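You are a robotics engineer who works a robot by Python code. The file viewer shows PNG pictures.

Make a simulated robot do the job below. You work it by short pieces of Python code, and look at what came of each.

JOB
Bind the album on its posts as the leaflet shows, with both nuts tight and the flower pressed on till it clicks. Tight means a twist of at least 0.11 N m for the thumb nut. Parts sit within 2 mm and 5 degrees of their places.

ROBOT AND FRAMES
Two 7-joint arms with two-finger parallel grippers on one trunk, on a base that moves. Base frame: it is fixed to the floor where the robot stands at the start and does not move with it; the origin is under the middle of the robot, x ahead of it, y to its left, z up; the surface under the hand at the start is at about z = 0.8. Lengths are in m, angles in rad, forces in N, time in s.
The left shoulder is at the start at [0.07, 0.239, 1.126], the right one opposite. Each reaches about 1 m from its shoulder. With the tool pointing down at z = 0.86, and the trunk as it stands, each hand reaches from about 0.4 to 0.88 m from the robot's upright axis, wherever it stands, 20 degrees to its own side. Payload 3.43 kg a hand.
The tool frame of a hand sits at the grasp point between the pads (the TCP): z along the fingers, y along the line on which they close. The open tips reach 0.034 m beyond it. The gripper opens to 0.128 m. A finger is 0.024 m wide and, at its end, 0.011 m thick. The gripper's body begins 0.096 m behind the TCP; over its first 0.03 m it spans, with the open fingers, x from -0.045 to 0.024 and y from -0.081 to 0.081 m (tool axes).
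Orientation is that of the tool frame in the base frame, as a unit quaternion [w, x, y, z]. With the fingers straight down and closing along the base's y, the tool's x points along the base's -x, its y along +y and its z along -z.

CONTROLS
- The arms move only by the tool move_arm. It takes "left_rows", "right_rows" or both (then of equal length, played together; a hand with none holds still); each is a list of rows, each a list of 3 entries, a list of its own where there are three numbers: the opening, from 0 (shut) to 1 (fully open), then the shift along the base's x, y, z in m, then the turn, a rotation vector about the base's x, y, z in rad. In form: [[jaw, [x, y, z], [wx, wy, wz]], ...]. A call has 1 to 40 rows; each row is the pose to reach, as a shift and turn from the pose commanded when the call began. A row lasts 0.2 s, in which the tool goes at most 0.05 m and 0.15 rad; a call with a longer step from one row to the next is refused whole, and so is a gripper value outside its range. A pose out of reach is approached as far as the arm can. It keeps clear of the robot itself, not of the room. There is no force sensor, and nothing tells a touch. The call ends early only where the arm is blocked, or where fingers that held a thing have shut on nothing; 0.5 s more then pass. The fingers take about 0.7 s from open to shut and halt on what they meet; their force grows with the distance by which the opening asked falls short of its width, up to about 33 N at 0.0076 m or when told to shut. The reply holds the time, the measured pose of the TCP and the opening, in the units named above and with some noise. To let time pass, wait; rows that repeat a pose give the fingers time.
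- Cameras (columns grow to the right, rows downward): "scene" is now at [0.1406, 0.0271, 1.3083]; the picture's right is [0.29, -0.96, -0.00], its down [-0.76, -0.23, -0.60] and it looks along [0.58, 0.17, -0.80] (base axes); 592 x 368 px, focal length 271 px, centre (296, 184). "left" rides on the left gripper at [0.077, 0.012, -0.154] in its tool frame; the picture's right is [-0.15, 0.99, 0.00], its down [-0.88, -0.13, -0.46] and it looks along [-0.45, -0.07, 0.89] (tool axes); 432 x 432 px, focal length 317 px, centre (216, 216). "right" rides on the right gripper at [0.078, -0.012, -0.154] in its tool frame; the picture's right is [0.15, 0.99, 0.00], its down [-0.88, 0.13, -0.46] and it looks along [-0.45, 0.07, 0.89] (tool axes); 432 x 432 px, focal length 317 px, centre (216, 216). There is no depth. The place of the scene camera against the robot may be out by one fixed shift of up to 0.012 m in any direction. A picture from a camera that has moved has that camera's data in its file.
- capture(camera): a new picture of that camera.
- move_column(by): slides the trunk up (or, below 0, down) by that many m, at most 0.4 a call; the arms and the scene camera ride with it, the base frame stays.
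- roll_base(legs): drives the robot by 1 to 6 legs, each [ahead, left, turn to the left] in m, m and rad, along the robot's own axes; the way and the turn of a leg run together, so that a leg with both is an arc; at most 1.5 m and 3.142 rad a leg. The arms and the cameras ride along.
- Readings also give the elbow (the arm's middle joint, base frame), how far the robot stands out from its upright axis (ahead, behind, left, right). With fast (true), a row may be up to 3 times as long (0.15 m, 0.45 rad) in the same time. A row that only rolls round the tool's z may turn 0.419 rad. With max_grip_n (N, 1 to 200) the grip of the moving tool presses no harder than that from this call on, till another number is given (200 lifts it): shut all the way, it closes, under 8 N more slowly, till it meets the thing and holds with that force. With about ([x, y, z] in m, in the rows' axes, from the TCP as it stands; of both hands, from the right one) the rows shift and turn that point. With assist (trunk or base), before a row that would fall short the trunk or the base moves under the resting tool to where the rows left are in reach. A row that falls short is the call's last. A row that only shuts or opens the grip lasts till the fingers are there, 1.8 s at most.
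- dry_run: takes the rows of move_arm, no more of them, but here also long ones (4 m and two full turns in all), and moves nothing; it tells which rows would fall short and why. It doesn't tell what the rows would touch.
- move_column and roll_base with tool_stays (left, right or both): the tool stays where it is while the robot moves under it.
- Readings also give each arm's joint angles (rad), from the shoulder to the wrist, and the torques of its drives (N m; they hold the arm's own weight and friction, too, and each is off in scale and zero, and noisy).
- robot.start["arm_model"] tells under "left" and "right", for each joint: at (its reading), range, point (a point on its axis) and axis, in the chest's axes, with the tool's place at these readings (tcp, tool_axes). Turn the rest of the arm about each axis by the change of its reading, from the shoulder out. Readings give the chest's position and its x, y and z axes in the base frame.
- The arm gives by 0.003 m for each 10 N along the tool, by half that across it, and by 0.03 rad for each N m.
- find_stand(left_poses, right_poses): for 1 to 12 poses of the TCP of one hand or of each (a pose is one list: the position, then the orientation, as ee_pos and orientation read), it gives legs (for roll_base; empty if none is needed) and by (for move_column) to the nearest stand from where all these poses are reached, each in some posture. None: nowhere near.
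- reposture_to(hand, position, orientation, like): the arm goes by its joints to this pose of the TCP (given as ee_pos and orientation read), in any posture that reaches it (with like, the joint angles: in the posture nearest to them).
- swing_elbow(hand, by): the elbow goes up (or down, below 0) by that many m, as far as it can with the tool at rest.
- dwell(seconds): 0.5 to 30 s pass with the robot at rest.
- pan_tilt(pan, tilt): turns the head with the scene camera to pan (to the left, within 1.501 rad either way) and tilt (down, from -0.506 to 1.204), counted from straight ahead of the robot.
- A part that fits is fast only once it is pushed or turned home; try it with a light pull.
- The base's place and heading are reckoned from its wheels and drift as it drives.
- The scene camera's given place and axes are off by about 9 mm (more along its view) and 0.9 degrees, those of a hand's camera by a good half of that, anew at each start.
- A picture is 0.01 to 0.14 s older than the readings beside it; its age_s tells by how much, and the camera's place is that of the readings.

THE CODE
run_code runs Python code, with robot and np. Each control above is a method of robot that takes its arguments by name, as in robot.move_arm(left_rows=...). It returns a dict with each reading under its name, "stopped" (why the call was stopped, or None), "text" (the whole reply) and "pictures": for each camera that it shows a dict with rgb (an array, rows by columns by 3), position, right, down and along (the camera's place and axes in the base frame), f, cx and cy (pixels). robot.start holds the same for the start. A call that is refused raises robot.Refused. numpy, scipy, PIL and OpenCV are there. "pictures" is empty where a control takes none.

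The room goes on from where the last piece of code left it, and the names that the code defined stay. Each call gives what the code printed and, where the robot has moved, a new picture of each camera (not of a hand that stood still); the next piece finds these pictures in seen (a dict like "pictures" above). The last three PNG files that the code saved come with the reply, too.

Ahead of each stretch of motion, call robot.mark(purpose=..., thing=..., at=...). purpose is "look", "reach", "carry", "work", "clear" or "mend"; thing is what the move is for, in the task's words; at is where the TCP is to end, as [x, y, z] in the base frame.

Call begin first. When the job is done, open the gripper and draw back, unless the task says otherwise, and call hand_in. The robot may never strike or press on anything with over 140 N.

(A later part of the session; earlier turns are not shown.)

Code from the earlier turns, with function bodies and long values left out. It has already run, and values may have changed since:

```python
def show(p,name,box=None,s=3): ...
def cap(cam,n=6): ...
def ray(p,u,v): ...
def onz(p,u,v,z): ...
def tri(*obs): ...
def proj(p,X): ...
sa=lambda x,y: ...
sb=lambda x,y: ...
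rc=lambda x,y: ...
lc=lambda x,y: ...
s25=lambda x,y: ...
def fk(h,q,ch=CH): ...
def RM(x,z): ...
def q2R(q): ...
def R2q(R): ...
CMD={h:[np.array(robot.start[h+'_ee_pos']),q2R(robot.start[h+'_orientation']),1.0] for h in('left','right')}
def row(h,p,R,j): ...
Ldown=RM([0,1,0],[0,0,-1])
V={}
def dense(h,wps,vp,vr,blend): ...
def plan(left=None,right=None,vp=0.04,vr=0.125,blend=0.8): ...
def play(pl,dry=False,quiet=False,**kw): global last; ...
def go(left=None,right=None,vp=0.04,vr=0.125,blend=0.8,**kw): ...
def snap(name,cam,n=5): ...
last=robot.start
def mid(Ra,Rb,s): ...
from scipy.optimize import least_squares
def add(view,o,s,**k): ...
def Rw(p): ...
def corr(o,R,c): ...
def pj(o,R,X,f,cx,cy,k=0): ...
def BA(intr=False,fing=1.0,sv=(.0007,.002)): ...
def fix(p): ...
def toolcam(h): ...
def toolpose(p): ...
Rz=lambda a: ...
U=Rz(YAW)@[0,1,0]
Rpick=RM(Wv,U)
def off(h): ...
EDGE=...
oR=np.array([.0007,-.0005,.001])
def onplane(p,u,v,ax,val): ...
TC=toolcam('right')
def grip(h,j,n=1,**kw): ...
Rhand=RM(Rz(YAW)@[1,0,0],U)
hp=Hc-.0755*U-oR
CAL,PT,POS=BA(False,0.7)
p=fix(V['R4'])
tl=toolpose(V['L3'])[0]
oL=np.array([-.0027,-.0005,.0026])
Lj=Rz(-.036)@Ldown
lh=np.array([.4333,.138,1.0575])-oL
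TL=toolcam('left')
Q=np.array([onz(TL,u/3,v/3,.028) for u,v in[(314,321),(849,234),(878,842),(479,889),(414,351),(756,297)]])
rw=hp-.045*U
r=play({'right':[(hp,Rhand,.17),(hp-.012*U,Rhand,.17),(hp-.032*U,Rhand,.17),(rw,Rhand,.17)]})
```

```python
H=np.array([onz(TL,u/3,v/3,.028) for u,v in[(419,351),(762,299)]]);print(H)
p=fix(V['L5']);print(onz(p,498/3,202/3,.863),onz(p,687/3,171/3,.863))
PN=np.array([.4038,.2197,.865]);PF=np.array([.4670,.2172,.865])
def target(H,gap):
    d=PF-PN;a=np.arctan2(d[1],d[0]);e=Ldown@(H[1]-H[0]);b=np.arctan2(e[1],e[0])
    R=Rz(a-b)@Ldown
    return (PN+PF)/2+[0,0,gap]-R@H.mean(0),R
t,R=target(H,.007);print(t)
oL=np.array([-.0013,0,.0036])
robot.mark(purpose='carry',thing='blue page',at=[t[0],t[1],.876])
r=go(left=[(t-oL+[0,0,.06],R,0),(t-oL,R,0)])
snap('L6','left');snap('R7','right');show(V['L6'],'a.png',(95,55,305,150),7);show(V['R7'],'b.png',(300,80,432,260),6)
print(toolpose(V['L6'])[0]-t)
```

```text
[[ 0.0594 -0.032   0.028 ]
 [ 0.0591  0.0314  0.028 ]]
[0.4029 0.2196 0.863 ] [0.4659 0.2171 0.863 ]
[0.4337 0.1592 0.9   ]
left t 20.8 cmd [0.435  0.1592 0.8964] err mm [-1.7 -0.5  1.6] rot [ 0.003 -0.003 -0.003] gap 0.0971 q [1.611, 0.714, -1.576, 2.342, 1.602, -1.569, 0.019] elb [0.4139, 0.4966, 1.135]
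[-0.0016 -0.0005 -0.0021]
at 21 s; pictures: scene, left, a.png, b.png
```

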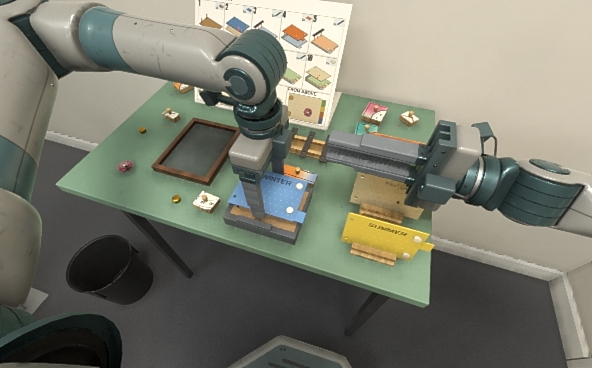

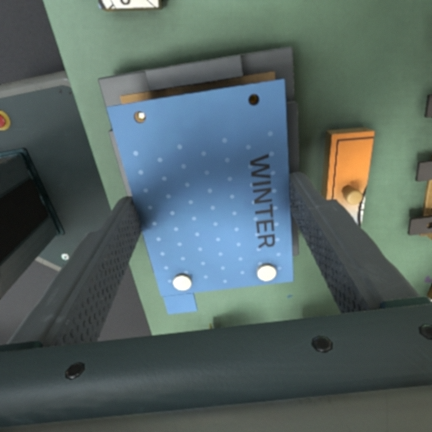

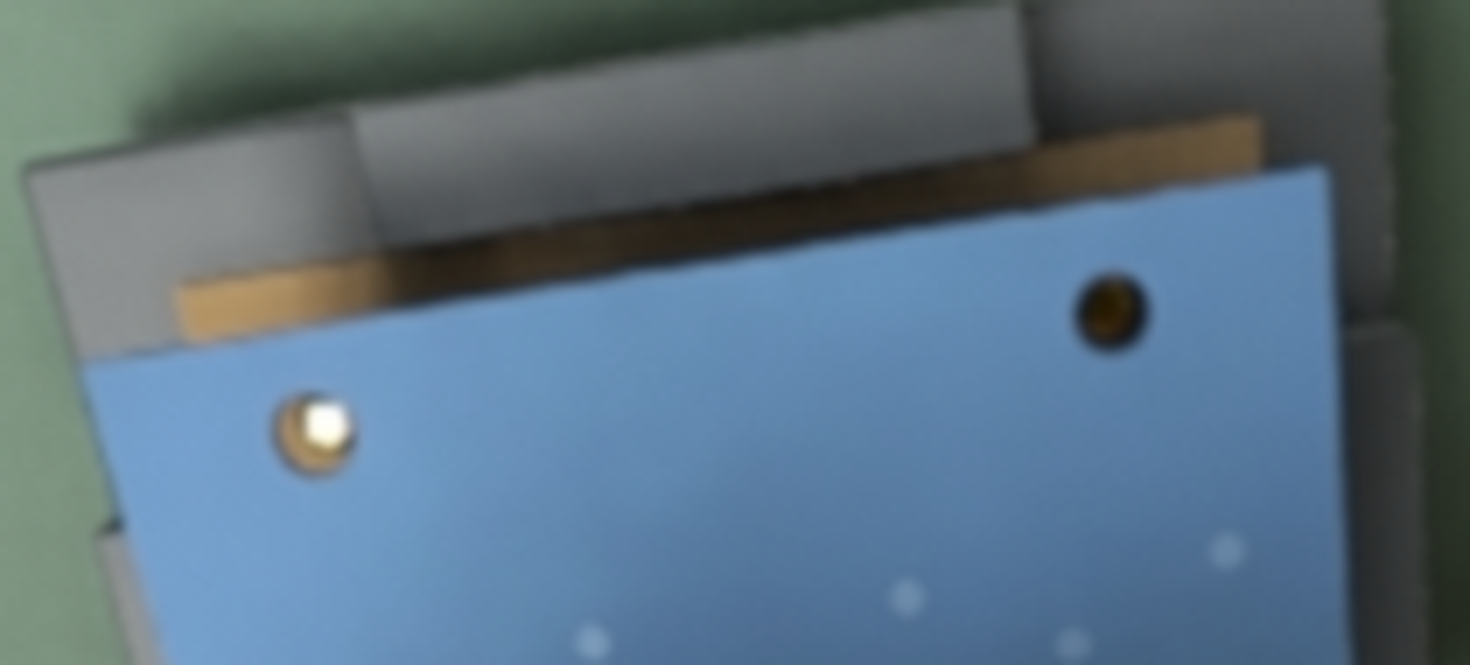

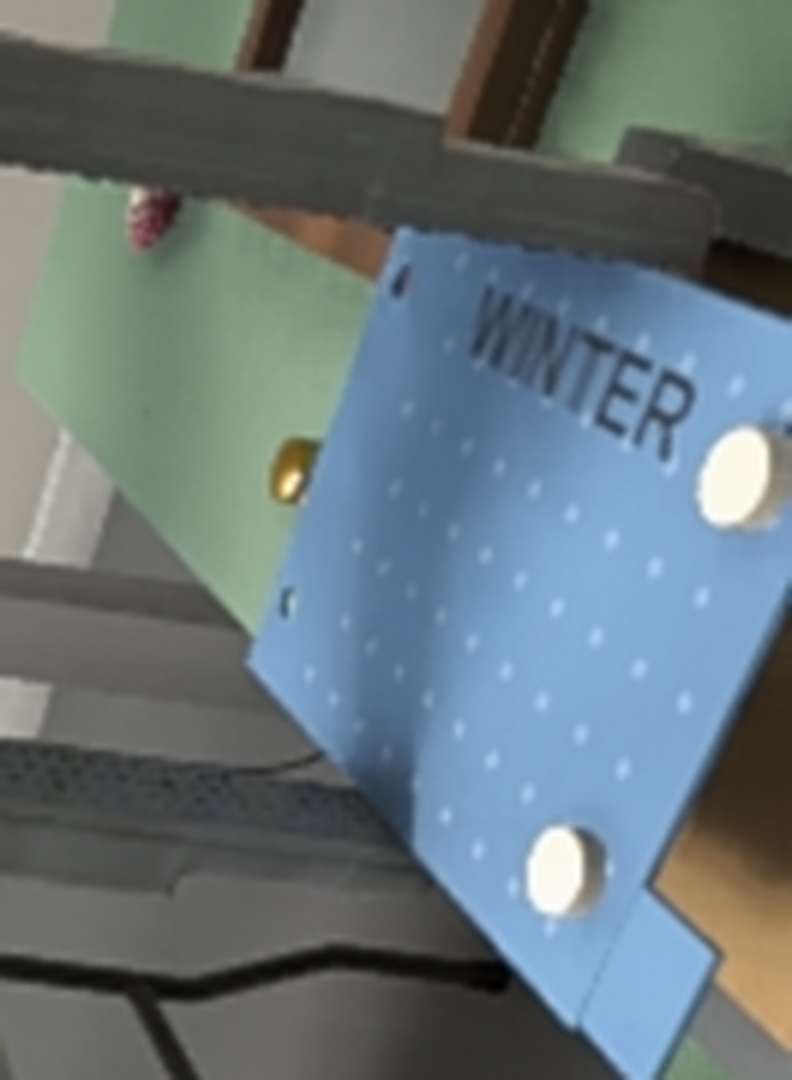

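```python
def t7(x,y,z): return onz(TL,95+x/7,55+y/7,z)
H=np.array([t7(314,434,.028),t7(1112,313,.028)]);Pt=np.array([t7(327,425,.034),t7(1107,309,.034)]);B=np.array([t7(176,290,.065),t7(1260,115,.065)])
print(H,Pt,B,B.mean(0),sep='\n')
e=(Pt-H).mean(0);e[2]=0;print(e)
assert np.linalg.norm(e)<.0012
c,R,_=CMD['left'];c=c+R@e
r=go(left=[(c+[0,0,-.003],R,0),(c+[0,0,-.018],R,0)],vp=.005)
snap('L7','left');snap('R8','right');show(V['L7'],'a.png',(95,55,305,150),7);show(V['R8'],'b.png',(300,80,432,260),6)
print(toolpose(V['L7'])[0],r['left_joint torques'])
```

```text
[[ 0.0594 -0.0319  0.028 ]
 [ 0.0591  0.0313  0.028 ]]
[[ 0.0591 -0.0322  0.034 ]
 [ 0.0586  0.0316  0.034 ]]
[[ 0.0689 -0.0503  0.065 ]
 [ 0.0689  0.0499  0.065 ]]
[ 0.0689 -0.0002  0.065 ]
[-0.0004  0.      0.    ]
left t 22.1 cmd [0.435  0.1589 0.8784] err mm [-1.9 -0.8  3.1] rot [ 0.003 -0.003 -0.003] gap 0.0971 q [1.581, 0.712, -1.593, 2.342, 1.559, -1.559, 0.023] elb [0.415, 0.4959, 1.1243]
[0.4314 0.1571 0.8824] [17.63, -0.46, 7.2, -1.89, -0.16, 0.2, 0.55]
at 22 s; pictures: scene, left, a.png, b.png
```

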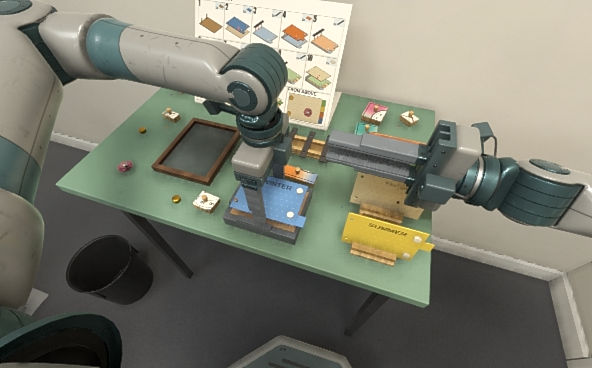

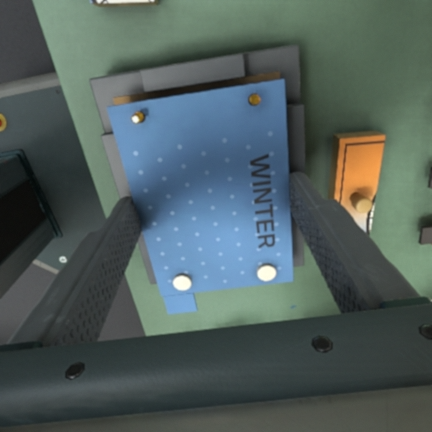

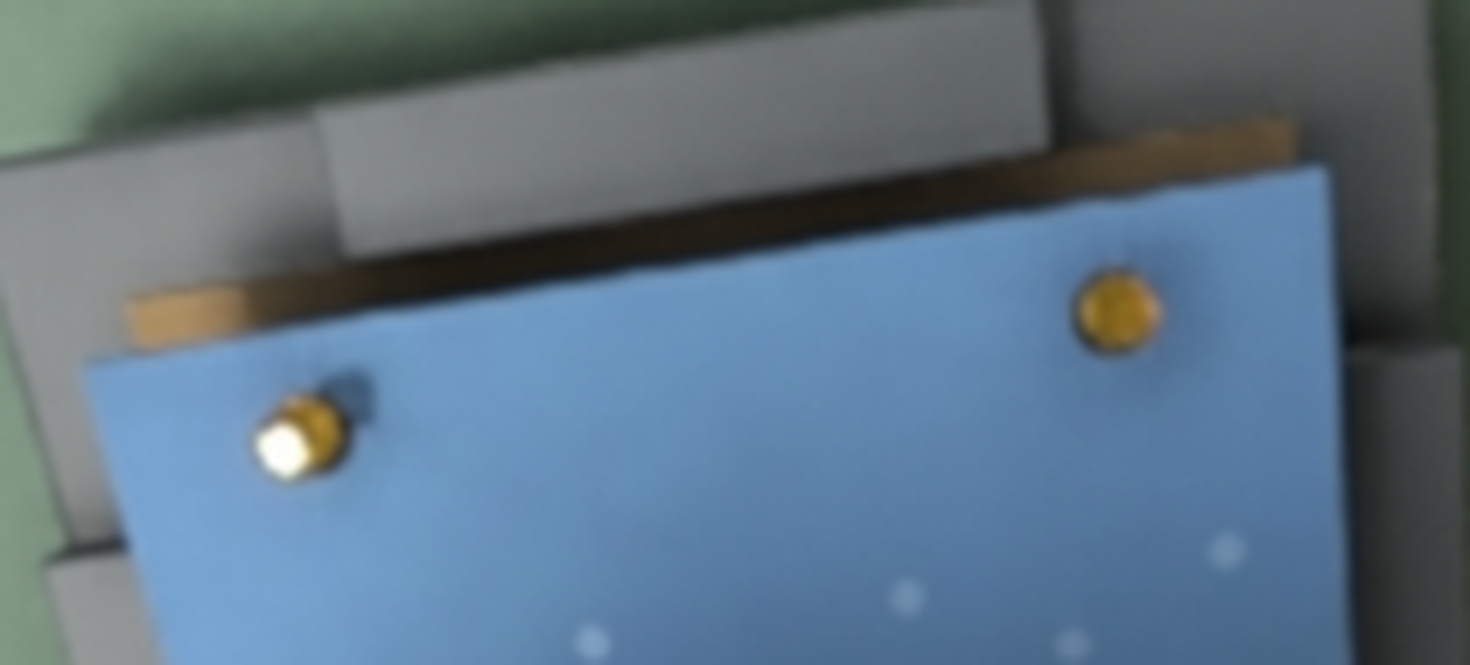

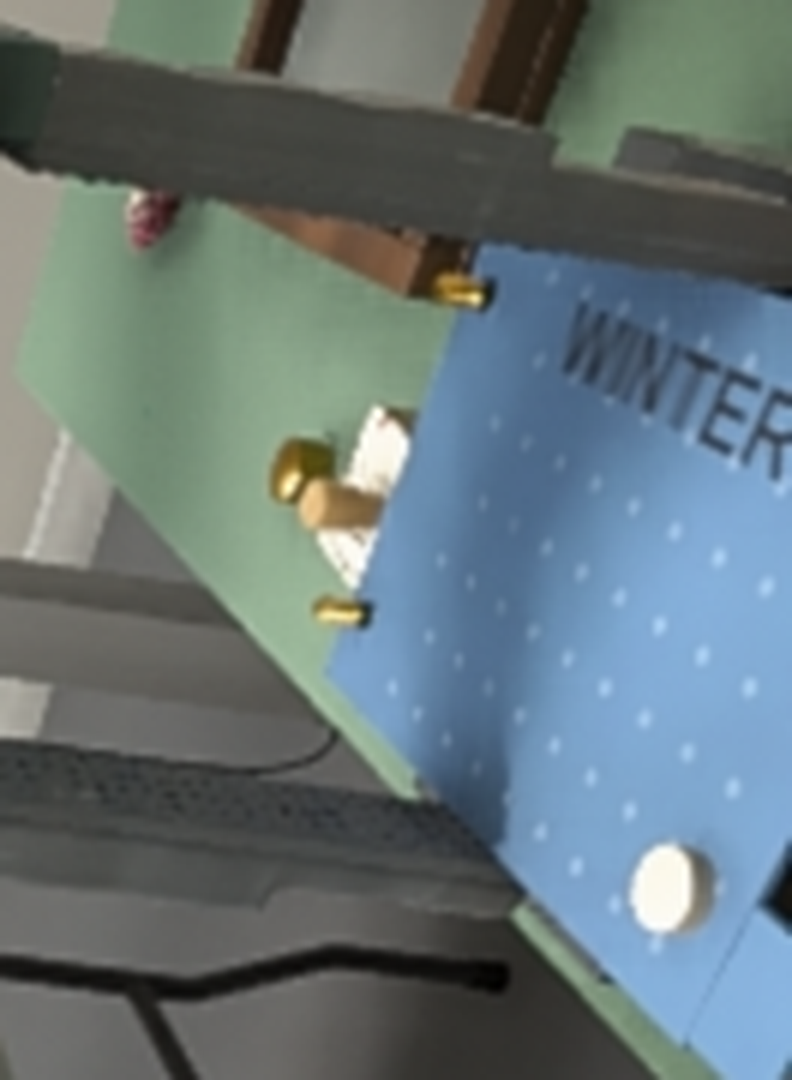

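```python
print('leaflet top',onplane(fix(V['S0']),353,6,1,.092))
CPAGE=c.copy();RPAGE=R.copy()
c,R,_=CMD['left']
go(left=[(c+[0,0,-.008],R,0)],vp=.005)
c=CMD['left'][0]
robot.mark(purpose='clear',thing='blue page',at=(c+[0,0,.045]).tolist())
grip('left',.85)
oL=np.array([-.002,-.0005,.002])
SC={i:(PT[f's{i}n']+PT[f's{i}f'])/2 for i in(1,2,3,4)}
SY={i:np.arctan2(*(PT[f's{i}f']-PT[f's{i}n'])[[1,0]]) for i in SC};print(SC,SY)
def strip_hover(i): return np.array([SC[i][0],SC[i][1],.817+.028+.02])-oL,Rz(-.04)@Ldown
def right_to(name):
    e=EDGE[name]-oR;hv=e-.075*U
    return [([.435,-.08,1.03],mid(Rhand,Rpick,.25),.17),(hv+[-.005,0,.07],mid(Rhand,Rpick,.9),.17),(hv,Rpick,.17)]
sp,sR=strip_hover(1)
robot.mark(purpose='reach',thing='spacer strip and orange page',at=(sp-[0,0,.02]).tolist())
pl=plan(left=[([c[0],c[1],.92],R,.85),([sp[0]-.01,sp[1],.91],sR,.85),(sp,sR,.85)],right=right_to('orange'))
print(play(pl,dry=True));r=play(pl)
snap('L8','left');snap('R9','right');snap('S3','scene');show(V['L8'],'a.png');show(V['R9'],'b.png');show(V['S3'],'c.png',(205,145,345,255),8)
print(toolpose(V['L8'])[0],toolpose(V['R9'])[0])
```

```text
leaflet top [0.8903 0.092  1.0566]
left t 22.8 cmd [0.435  0.1589 0.8704] err mm [-3.  -0.4  3.4] rot [ 0.003 -0.003 -0.003] gap 0.0971 q [1.566, 0.712, -1.602, 2.342, 1.538, -1.553, 0.023] elb [0.4138, 0.4904, 1.1185]
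left t 23.4 cmd [0.435  0.1589 0.8704] err mm [-3.  -0.9  3.6] rot [ 0.004 -0.001 -0.003] gap 0.1096 q [1.566, 0.71, -1.602, 2.342, 1.538, -1.553, 0.024] elb [0.4147, 0.494, 1.1196]
{1: array([0.6448, 0.2299, 0.8177]), 2: array([0.6431, 0.1802, 0.8173]), 3: array([0.6415, 0.1303, 0.8169]), 4: array([0.639 , 0.0804, 0.8168])} {1: np.float64(-0.04502478112595841), 2: np.float64(-0.049554491860575624), 3: np.float64(-0.04048905525045659), 4: np.float64(-0.022660807741317106)}
every row is in reach
left t 26.8 cmd [0.6468 0.2304 0.863 ] err mm [-2.5 -0.4  1.7] rot [ 0.007 -0.002  0.003] gap 0.1096 q [1.536, 0.688, -1.587, 1.651, 1.534, -1.539, -0.644] elb [0.42, 0.4866, 1.1143]
right t 26.8 cmd [ 0.5611 -0.217   0.8998] err mm [-0.6 -2.2  0.2] rot [-0.001  0.001 -0.003] gap 0.0219 q [0.939, 1.08, -1.297, 1.655, -0.134, 0.976, -1.822] elb [0.2584, -0.6013, 1.0012]
[0.6443 0.2295 0.8649] [ 0.5631 -0.2174  0.8998]
at 27 s; pictures: scene, right, left, a.png, b.png, c.png
```

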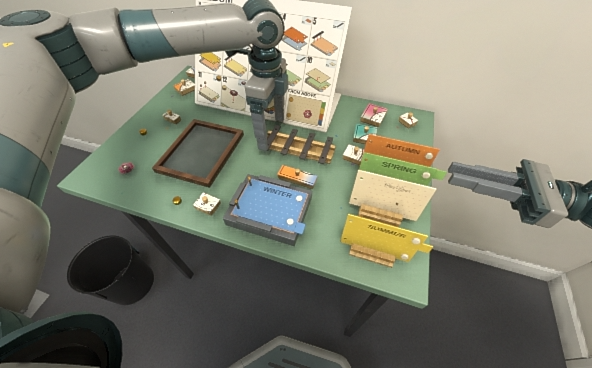

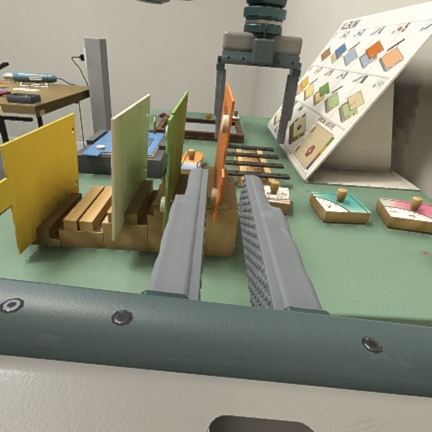

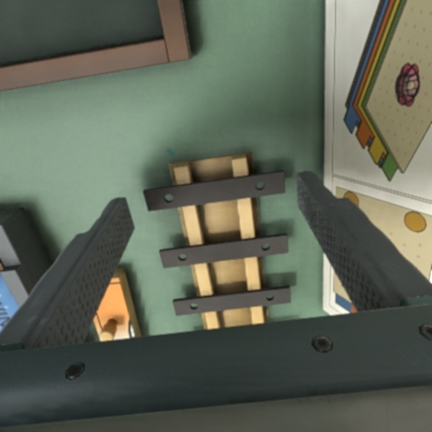

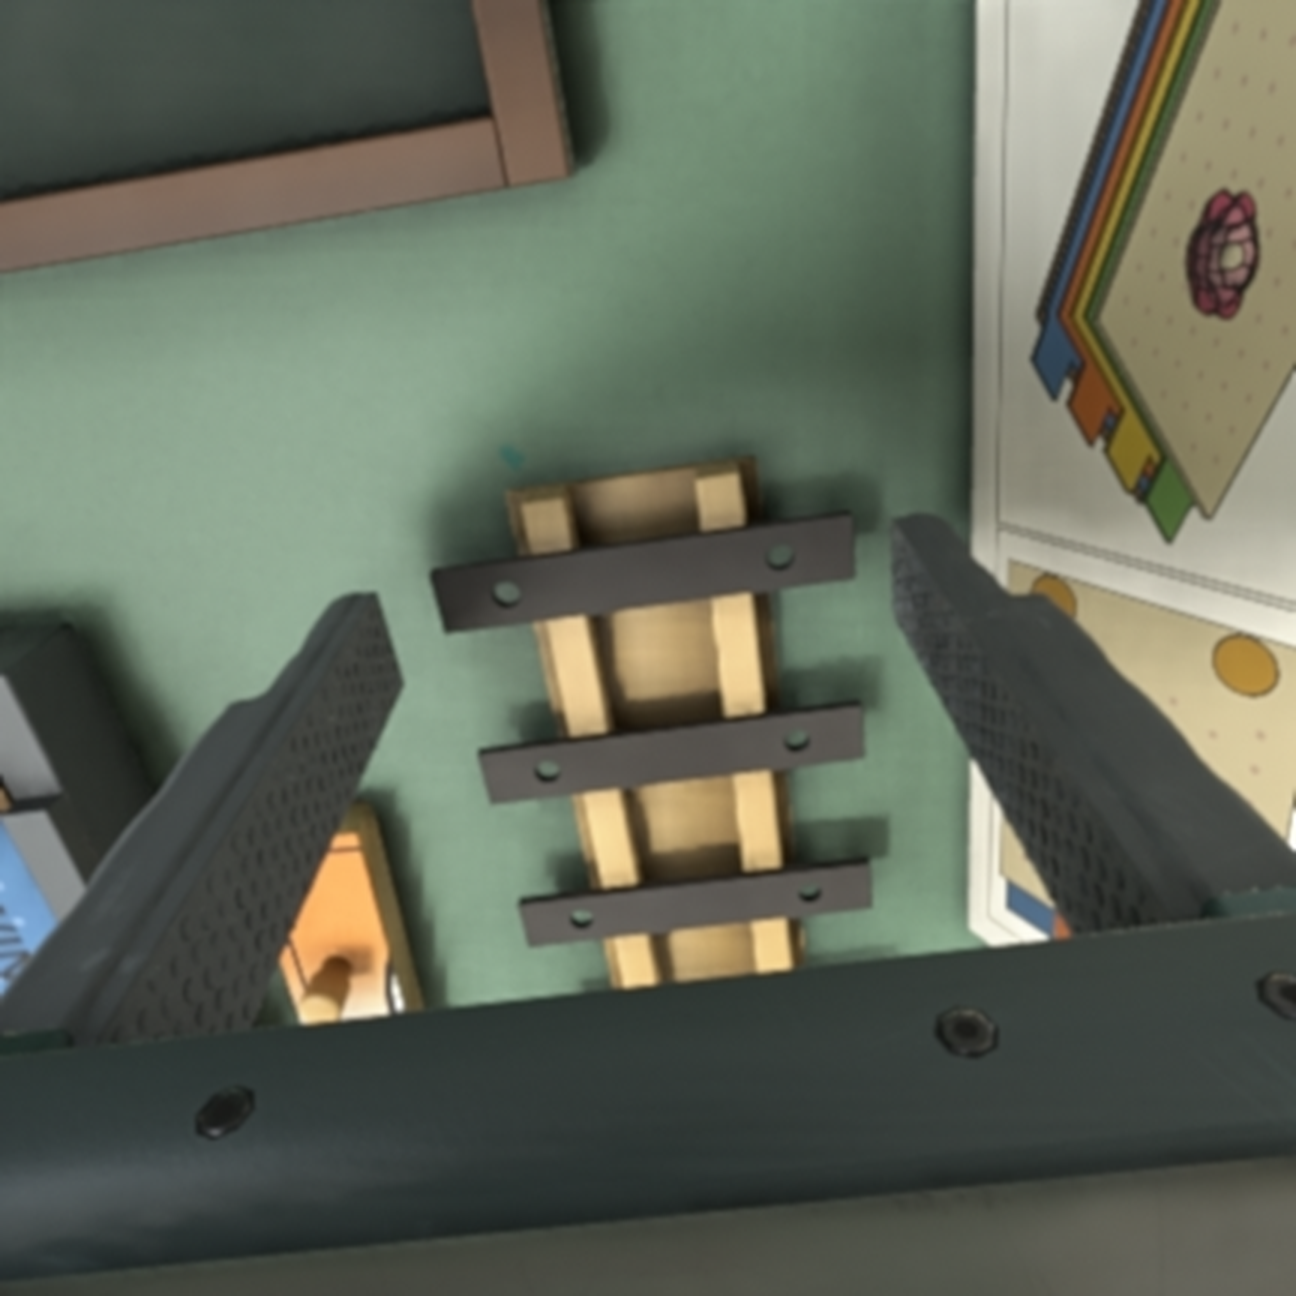

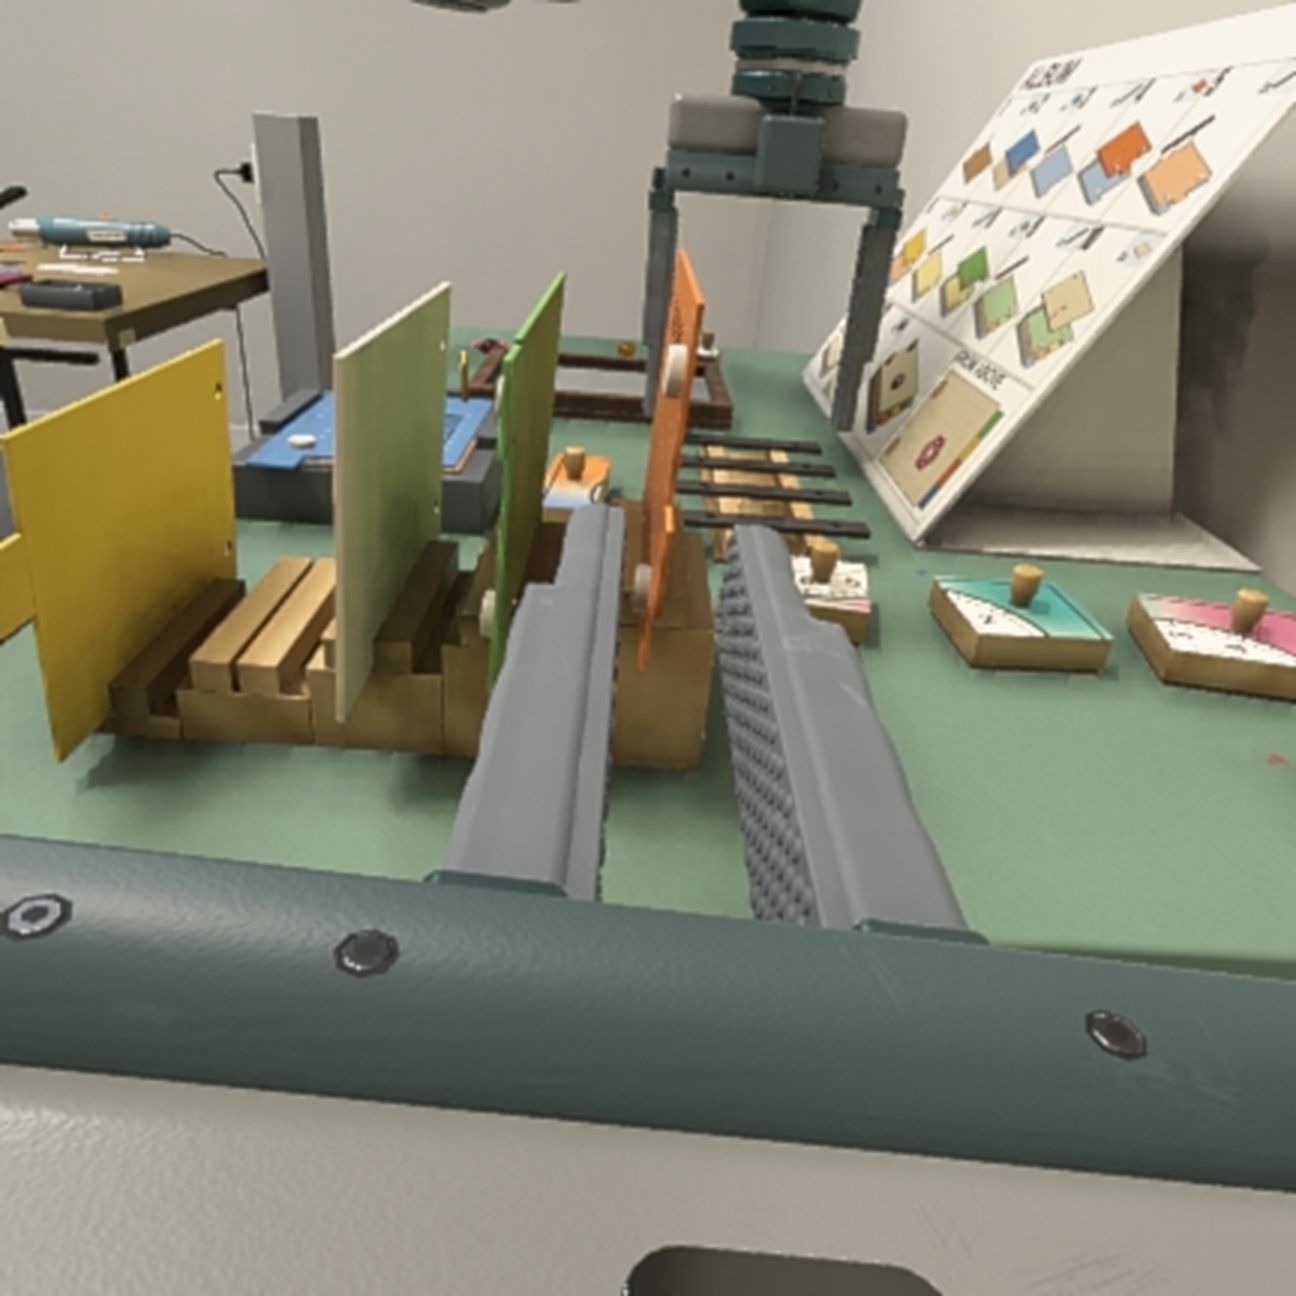

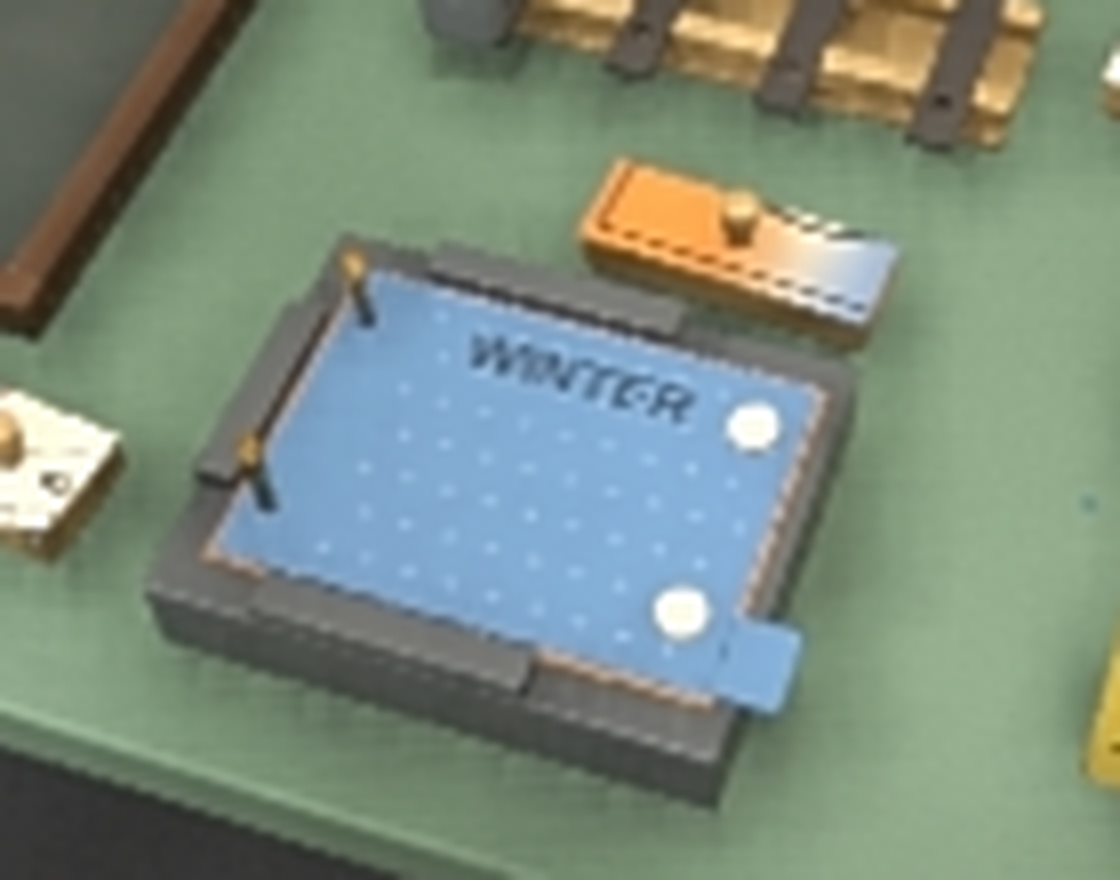

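```python
def holes(a,b,s=3,o=(0,0),sp=.0633):
    f=lambda z:np.array([onz(TL,o[0]+u/s,o[1]+v/s,z) for u,v in(a,b)])
    z=least_squares(lambda z:(np.linalg.norm(np.diff(f(z[0]),axis=0))-sp)*1e3,[.03]).x[0]
    return f(z)
t8,R8=toolpose(V['L8'])
for a,b in[((507,593),(779,555)),((547,769),(796,738)),((582,917),(810,891))]:
    Hh=holes(a,b);print(Hh.mean(0),t8+R8@Hh.mean(0),np.arctan2(*(R8@(Hh[1]-Hh[0]))[[1,0]]))
Hh=holes((507,593),(779,555));m=Hh.mean(0)
c,R,_=CMD['left']
dz=np.clip(m[2]-.0275,.018,.022)
g=c+R@[m[0],m[1],dz]
yaw=np.arctan2(*(R@(Hh[1]-Hh[0]))[[1,0]]);Rg=Rz(yaw)@Ldown;print(g,yaw)
robot.mark(purpose='reach',thing='spacer strip',at=g.tolist())
go(left=[(g,Rg,.85)],vp=.012)
r=grip('left',0,max_grip_n=12)
snap('L9','left');show(V['L9'],'a.png',(105,150,315,245),7)
print(onplane(TC,700/3,303/3,0,.0485),onplane(TC,683/3,251/3,0,.0485))
```

```text
[0.0006 0.0007 0.0495] [0.645  0.2303 0.8154] -0.038906390721973244
[-0.0483  0.0006  0.0484] [0.6431 0.1815 0.8163] -0.04352359755056857
[-0.0982  0.0005  0.0486] [0.6413 0.1316 0.8157] -0.0453198628280749
[0.6475 0.231  0.841 ] -0.04188373043323891
left t 27.8 cmd [0.6475 0.231  0.841 ] err mm [-1.7 -1.8  1.4] rot [ 0.004  0.004 -0.003] gap 0.1096 q [1.501, 0.684, -1.593, 1.641, 1.506, -1.511, -0.658] elb [0.4203, 0.4871, 1.1033]
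left t 29.2 cmd [0.6475 0.231  0.841 ] err mm [-1.8 -0.5  0.6] rot [ 0.001  0.001 -0.003] gap 0.0979 q [1.501, 0.688, -1.59, 1.641, 1.51, -1.51, -0.661] elb [0.4204, 0.4864, 1.1053]
[ 0.0485 -0.      0.0783] [0.0485 0.0002 0.2076]
at 29 s; pictures: scene, left, a.png
```

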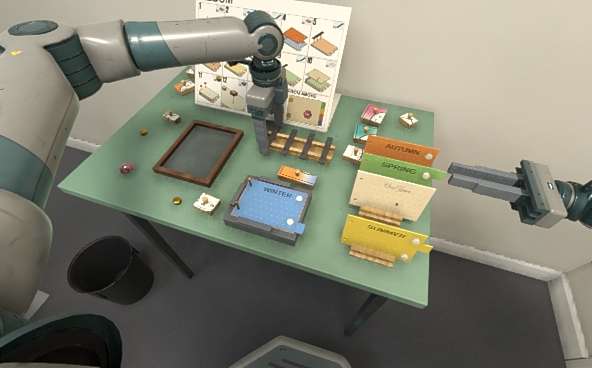

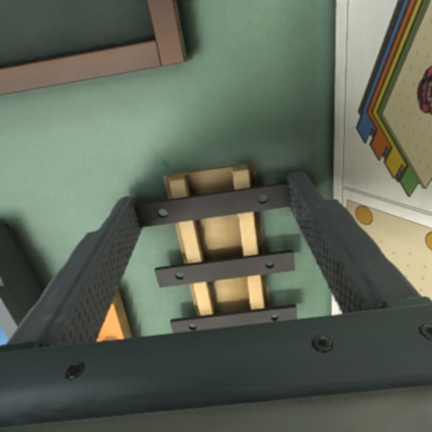

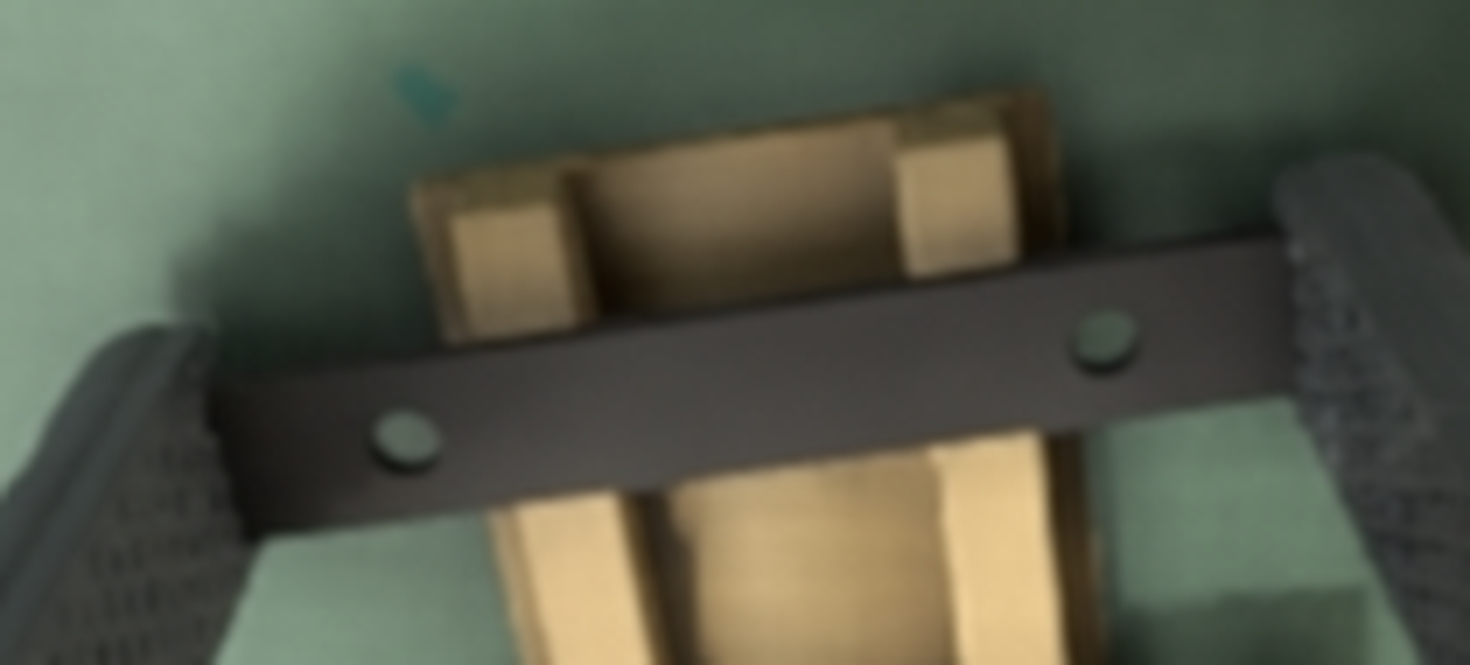

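```python
H=holes((407,443),(1104,344),7,(105,150));print(H)
t,R=target(H,.009);oL=np.array([-.003,-.001,.002]);t=t-oL
c,Rc,_=CMD['left']
robot.mark(purpose='carry',thing='spacer strip',at=[t[0],t[1],.872])
r=go(left=[([c[0],c[1],.89],Rc,0),([c[0]-.05,c[1],.925],R,0),([t[0],t[1],.925],R,0),(t,R,0)],blend=.6)
snap('L10','left');show(V['L10'],'a.png',(105,150,315,245),7);print(toolpose(V['L10'])[0],t+oL)
```

```text
[[-0.0002 -0.0321  0.0269]
 [ 0.0001  0.0312  0.0269]]
left t 31.6 cmd [0.4389 0.2195 0.8989] err mm [-2.8 -1.4  2.5] rot [ 0.004  0.001 -0.002] gap 0.0979 q [1.604, 0.883, -1.569, 2.358, 1.602, -1.578, -0.141] elb [0.366, 0.5511, 1.1344]
[0.4354 0.219  0.9017] [0.4359 0.2185 0.9009]
at 32 s; pictures: scene, left, a.png
```

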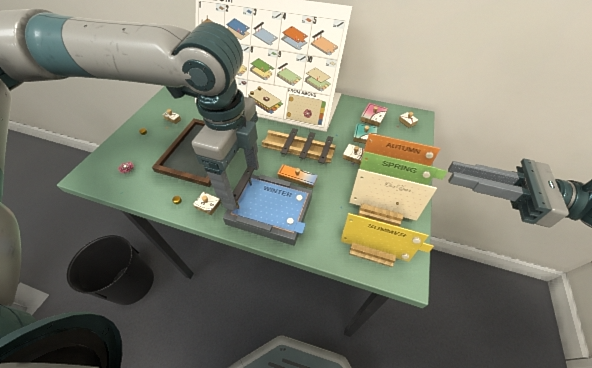

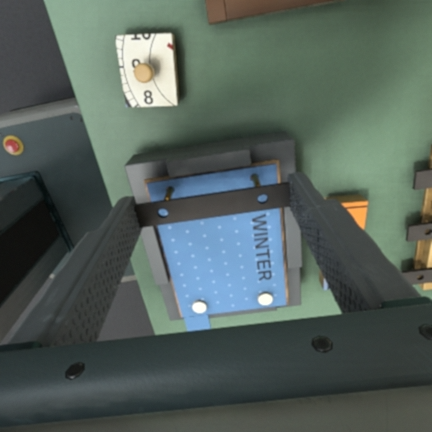

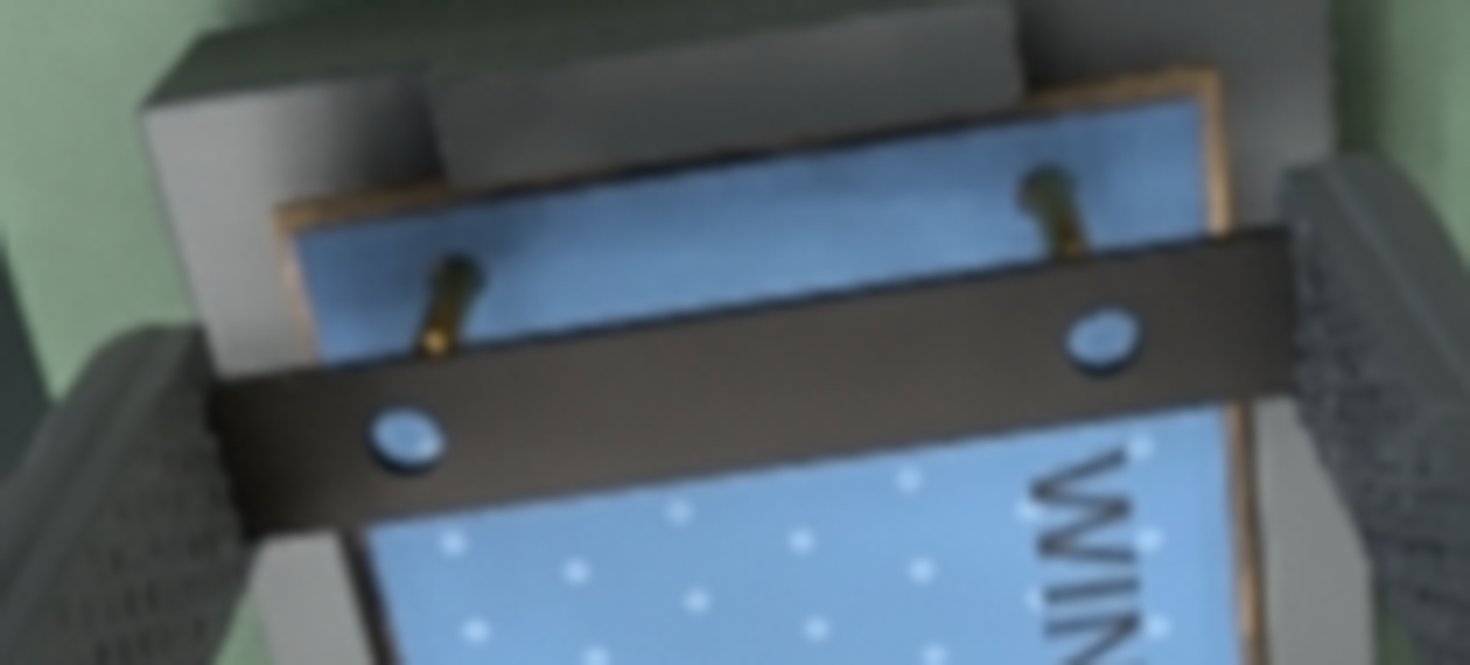

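```python
H=holes((407,441),(1103,343),7,(105,150))
B=holes((273,209),(1219,66),7,(105,150),sp=.1003);Pb=holes((461,276),(1046,188),7,(105,150))
B2=np.array([onz(TL,105+u/7,150+v/7,.9015-.8327) for u,v in[(273,209),(1219,66)]]);P2=np.array([onz(TL,105+u/7,150+v/7,.9015-.8345) for u,v in[(461,276),(1046,188)]])
print(H,B,Pb,B2,P2,sep='\n')
e=((B2.mean(0)-[.010,0,0])+P2.mean(0))/2-H.mean(0);e[2]=0;print(e)
```

```text
[[-0.0001 -0.0322  0.0273]
 [ 0.      0.0311  0.0273]]
[[ 0.0095 -0.0505  0.0692]
 [ 0.0101  0.0498  0.0692]]
[[-0.001  -0.0324  0.0692]
 [-0.0005  0.0309  0.0692]]
[[ 0.0097 -0.0504  0.0688]
 [ 0.0102  0.0498  0.0688]]
[[-0.0001 -0.0319  0.067 ]
 [ 0.0003  0.0307  0.067 ]]
[0.0001 0.0001 0.    ]
at 32 s; pictures: none, as the robot has not moved
```

```python
c,R,_=CMD['left'];CSTRIP=c.copy();RSTRIP=R.copy();HSTRIP=H.copy()
r=go(left=[(c+[0,0,-.0295],R,0)],vp=.007)
snap('L11','left');show(V['L11'],'a.png',(105,150,315,245),7);print(toolpose(V['L11'])[0])
```

```text
left t 33.2 cmd [0.4389 0.2195 0.8694] err mm [-3.  -1.1  2.6] rot [ 0.001  0.001 -0.002] gap 0.0978 q [1.546, 0.885, -1.595, 2.353, 1.527, -1.552, -0.148] elb [0.3675, 0.5476, 1.1181]
[0.4364 0.2198 0.872 ]
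at 33 s; pictures: scene, left, a.png
```

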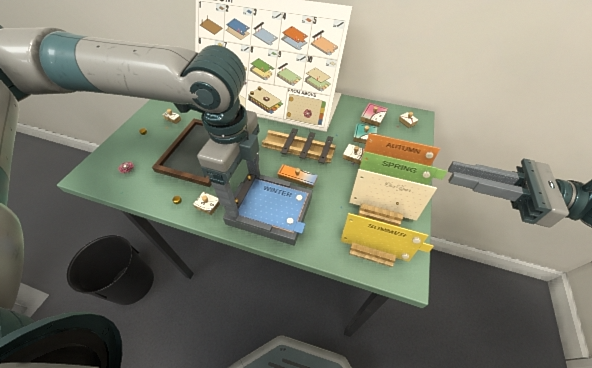

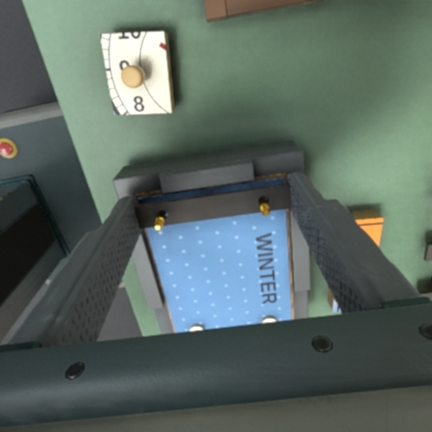

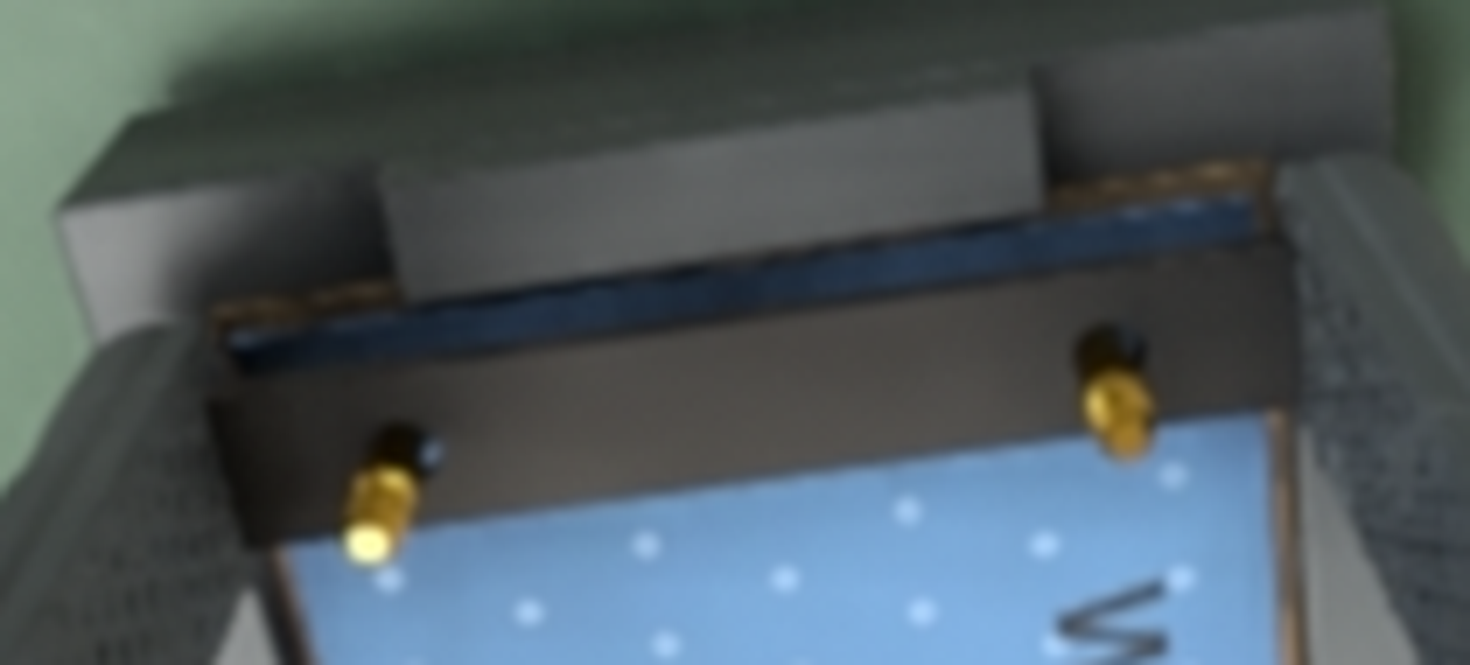

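```python
print(np.array([onz(TL,105+u/7,150+v/7,.008) for u,v in[(368,543),(1129,440)]]),holes((368,543),(1129,440),7,(105,150)))
lh=np.array([.435,.1385,1.0549]);lw=lh+[0,0,.05]
def strip_done_next(name,ins=.007):
    c,R,_=CMD['left']
    robot.mark(purpose='clear',thing='spacer strip',at=(c+[0,0,.05]).tolist())
    grip('left',.86)
    g=EDGE[name]-oR-ins*U
    robot.mark(purpose='reach',thing=name+' page' if name!='cover' else 'front cover',at=g.tolist())
    go(left=[([c[0],c[1],.93],R,.86),(lw,Lj,.95)],right=[(g,Rpick,.17)])
    snap('Rg_'+name,'right');show(V['Rg_'+name],'a.png',(100,20,340,300),4)
    snap('Lw_'+name,'left');show(V['Lw_'+name],'b.png',(130,20,290,190),6)
strip_done_next('orange')
```

```text
[[ 0.0001 -0.0327  0.008 ]
 [ 0.      0.0306  0.008 ]] [[-0.     -0.0327  0.0082]
 [-0.0001  0.0306  0.0082]]
left t 33.8 cmd [0.4389 0.2195 0.8694] err mm [-3.  -1.4  2.5] rot [ 0.001 -0.001 -0.002] gap 0.1096 q [1.546, 0.883, -1.595, 2.354, 1.524, -1.552, -0.145] elb [0.3675, 0.5476, 1.1181]
left t 36.0 cmd [0.435  0.1385 1.1049] err mm [-1.8  0.1  1.9] rot [ 0.003 -0.    -0.001] gap 0.121 q [1.955, 0.632, -1.363, 2.14, 2.068, -1.754, -0.019] elb [0.4061, 0.4661, 1.268]
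right t 36.0 cmd [ 0.5638 -0.1491  0.8998] err mm [-1.2 -2.1  0.1] rot [-0.002  0.    -0.01 ] gap 0.0219 q [0.956, 0.998, -1.311, 1.738, -0.171, 0.812, -1.784] elb [0.2846, -0.583, 0.9841]
at 36 s; pictures: scene, right, left, a.png, b.png
```

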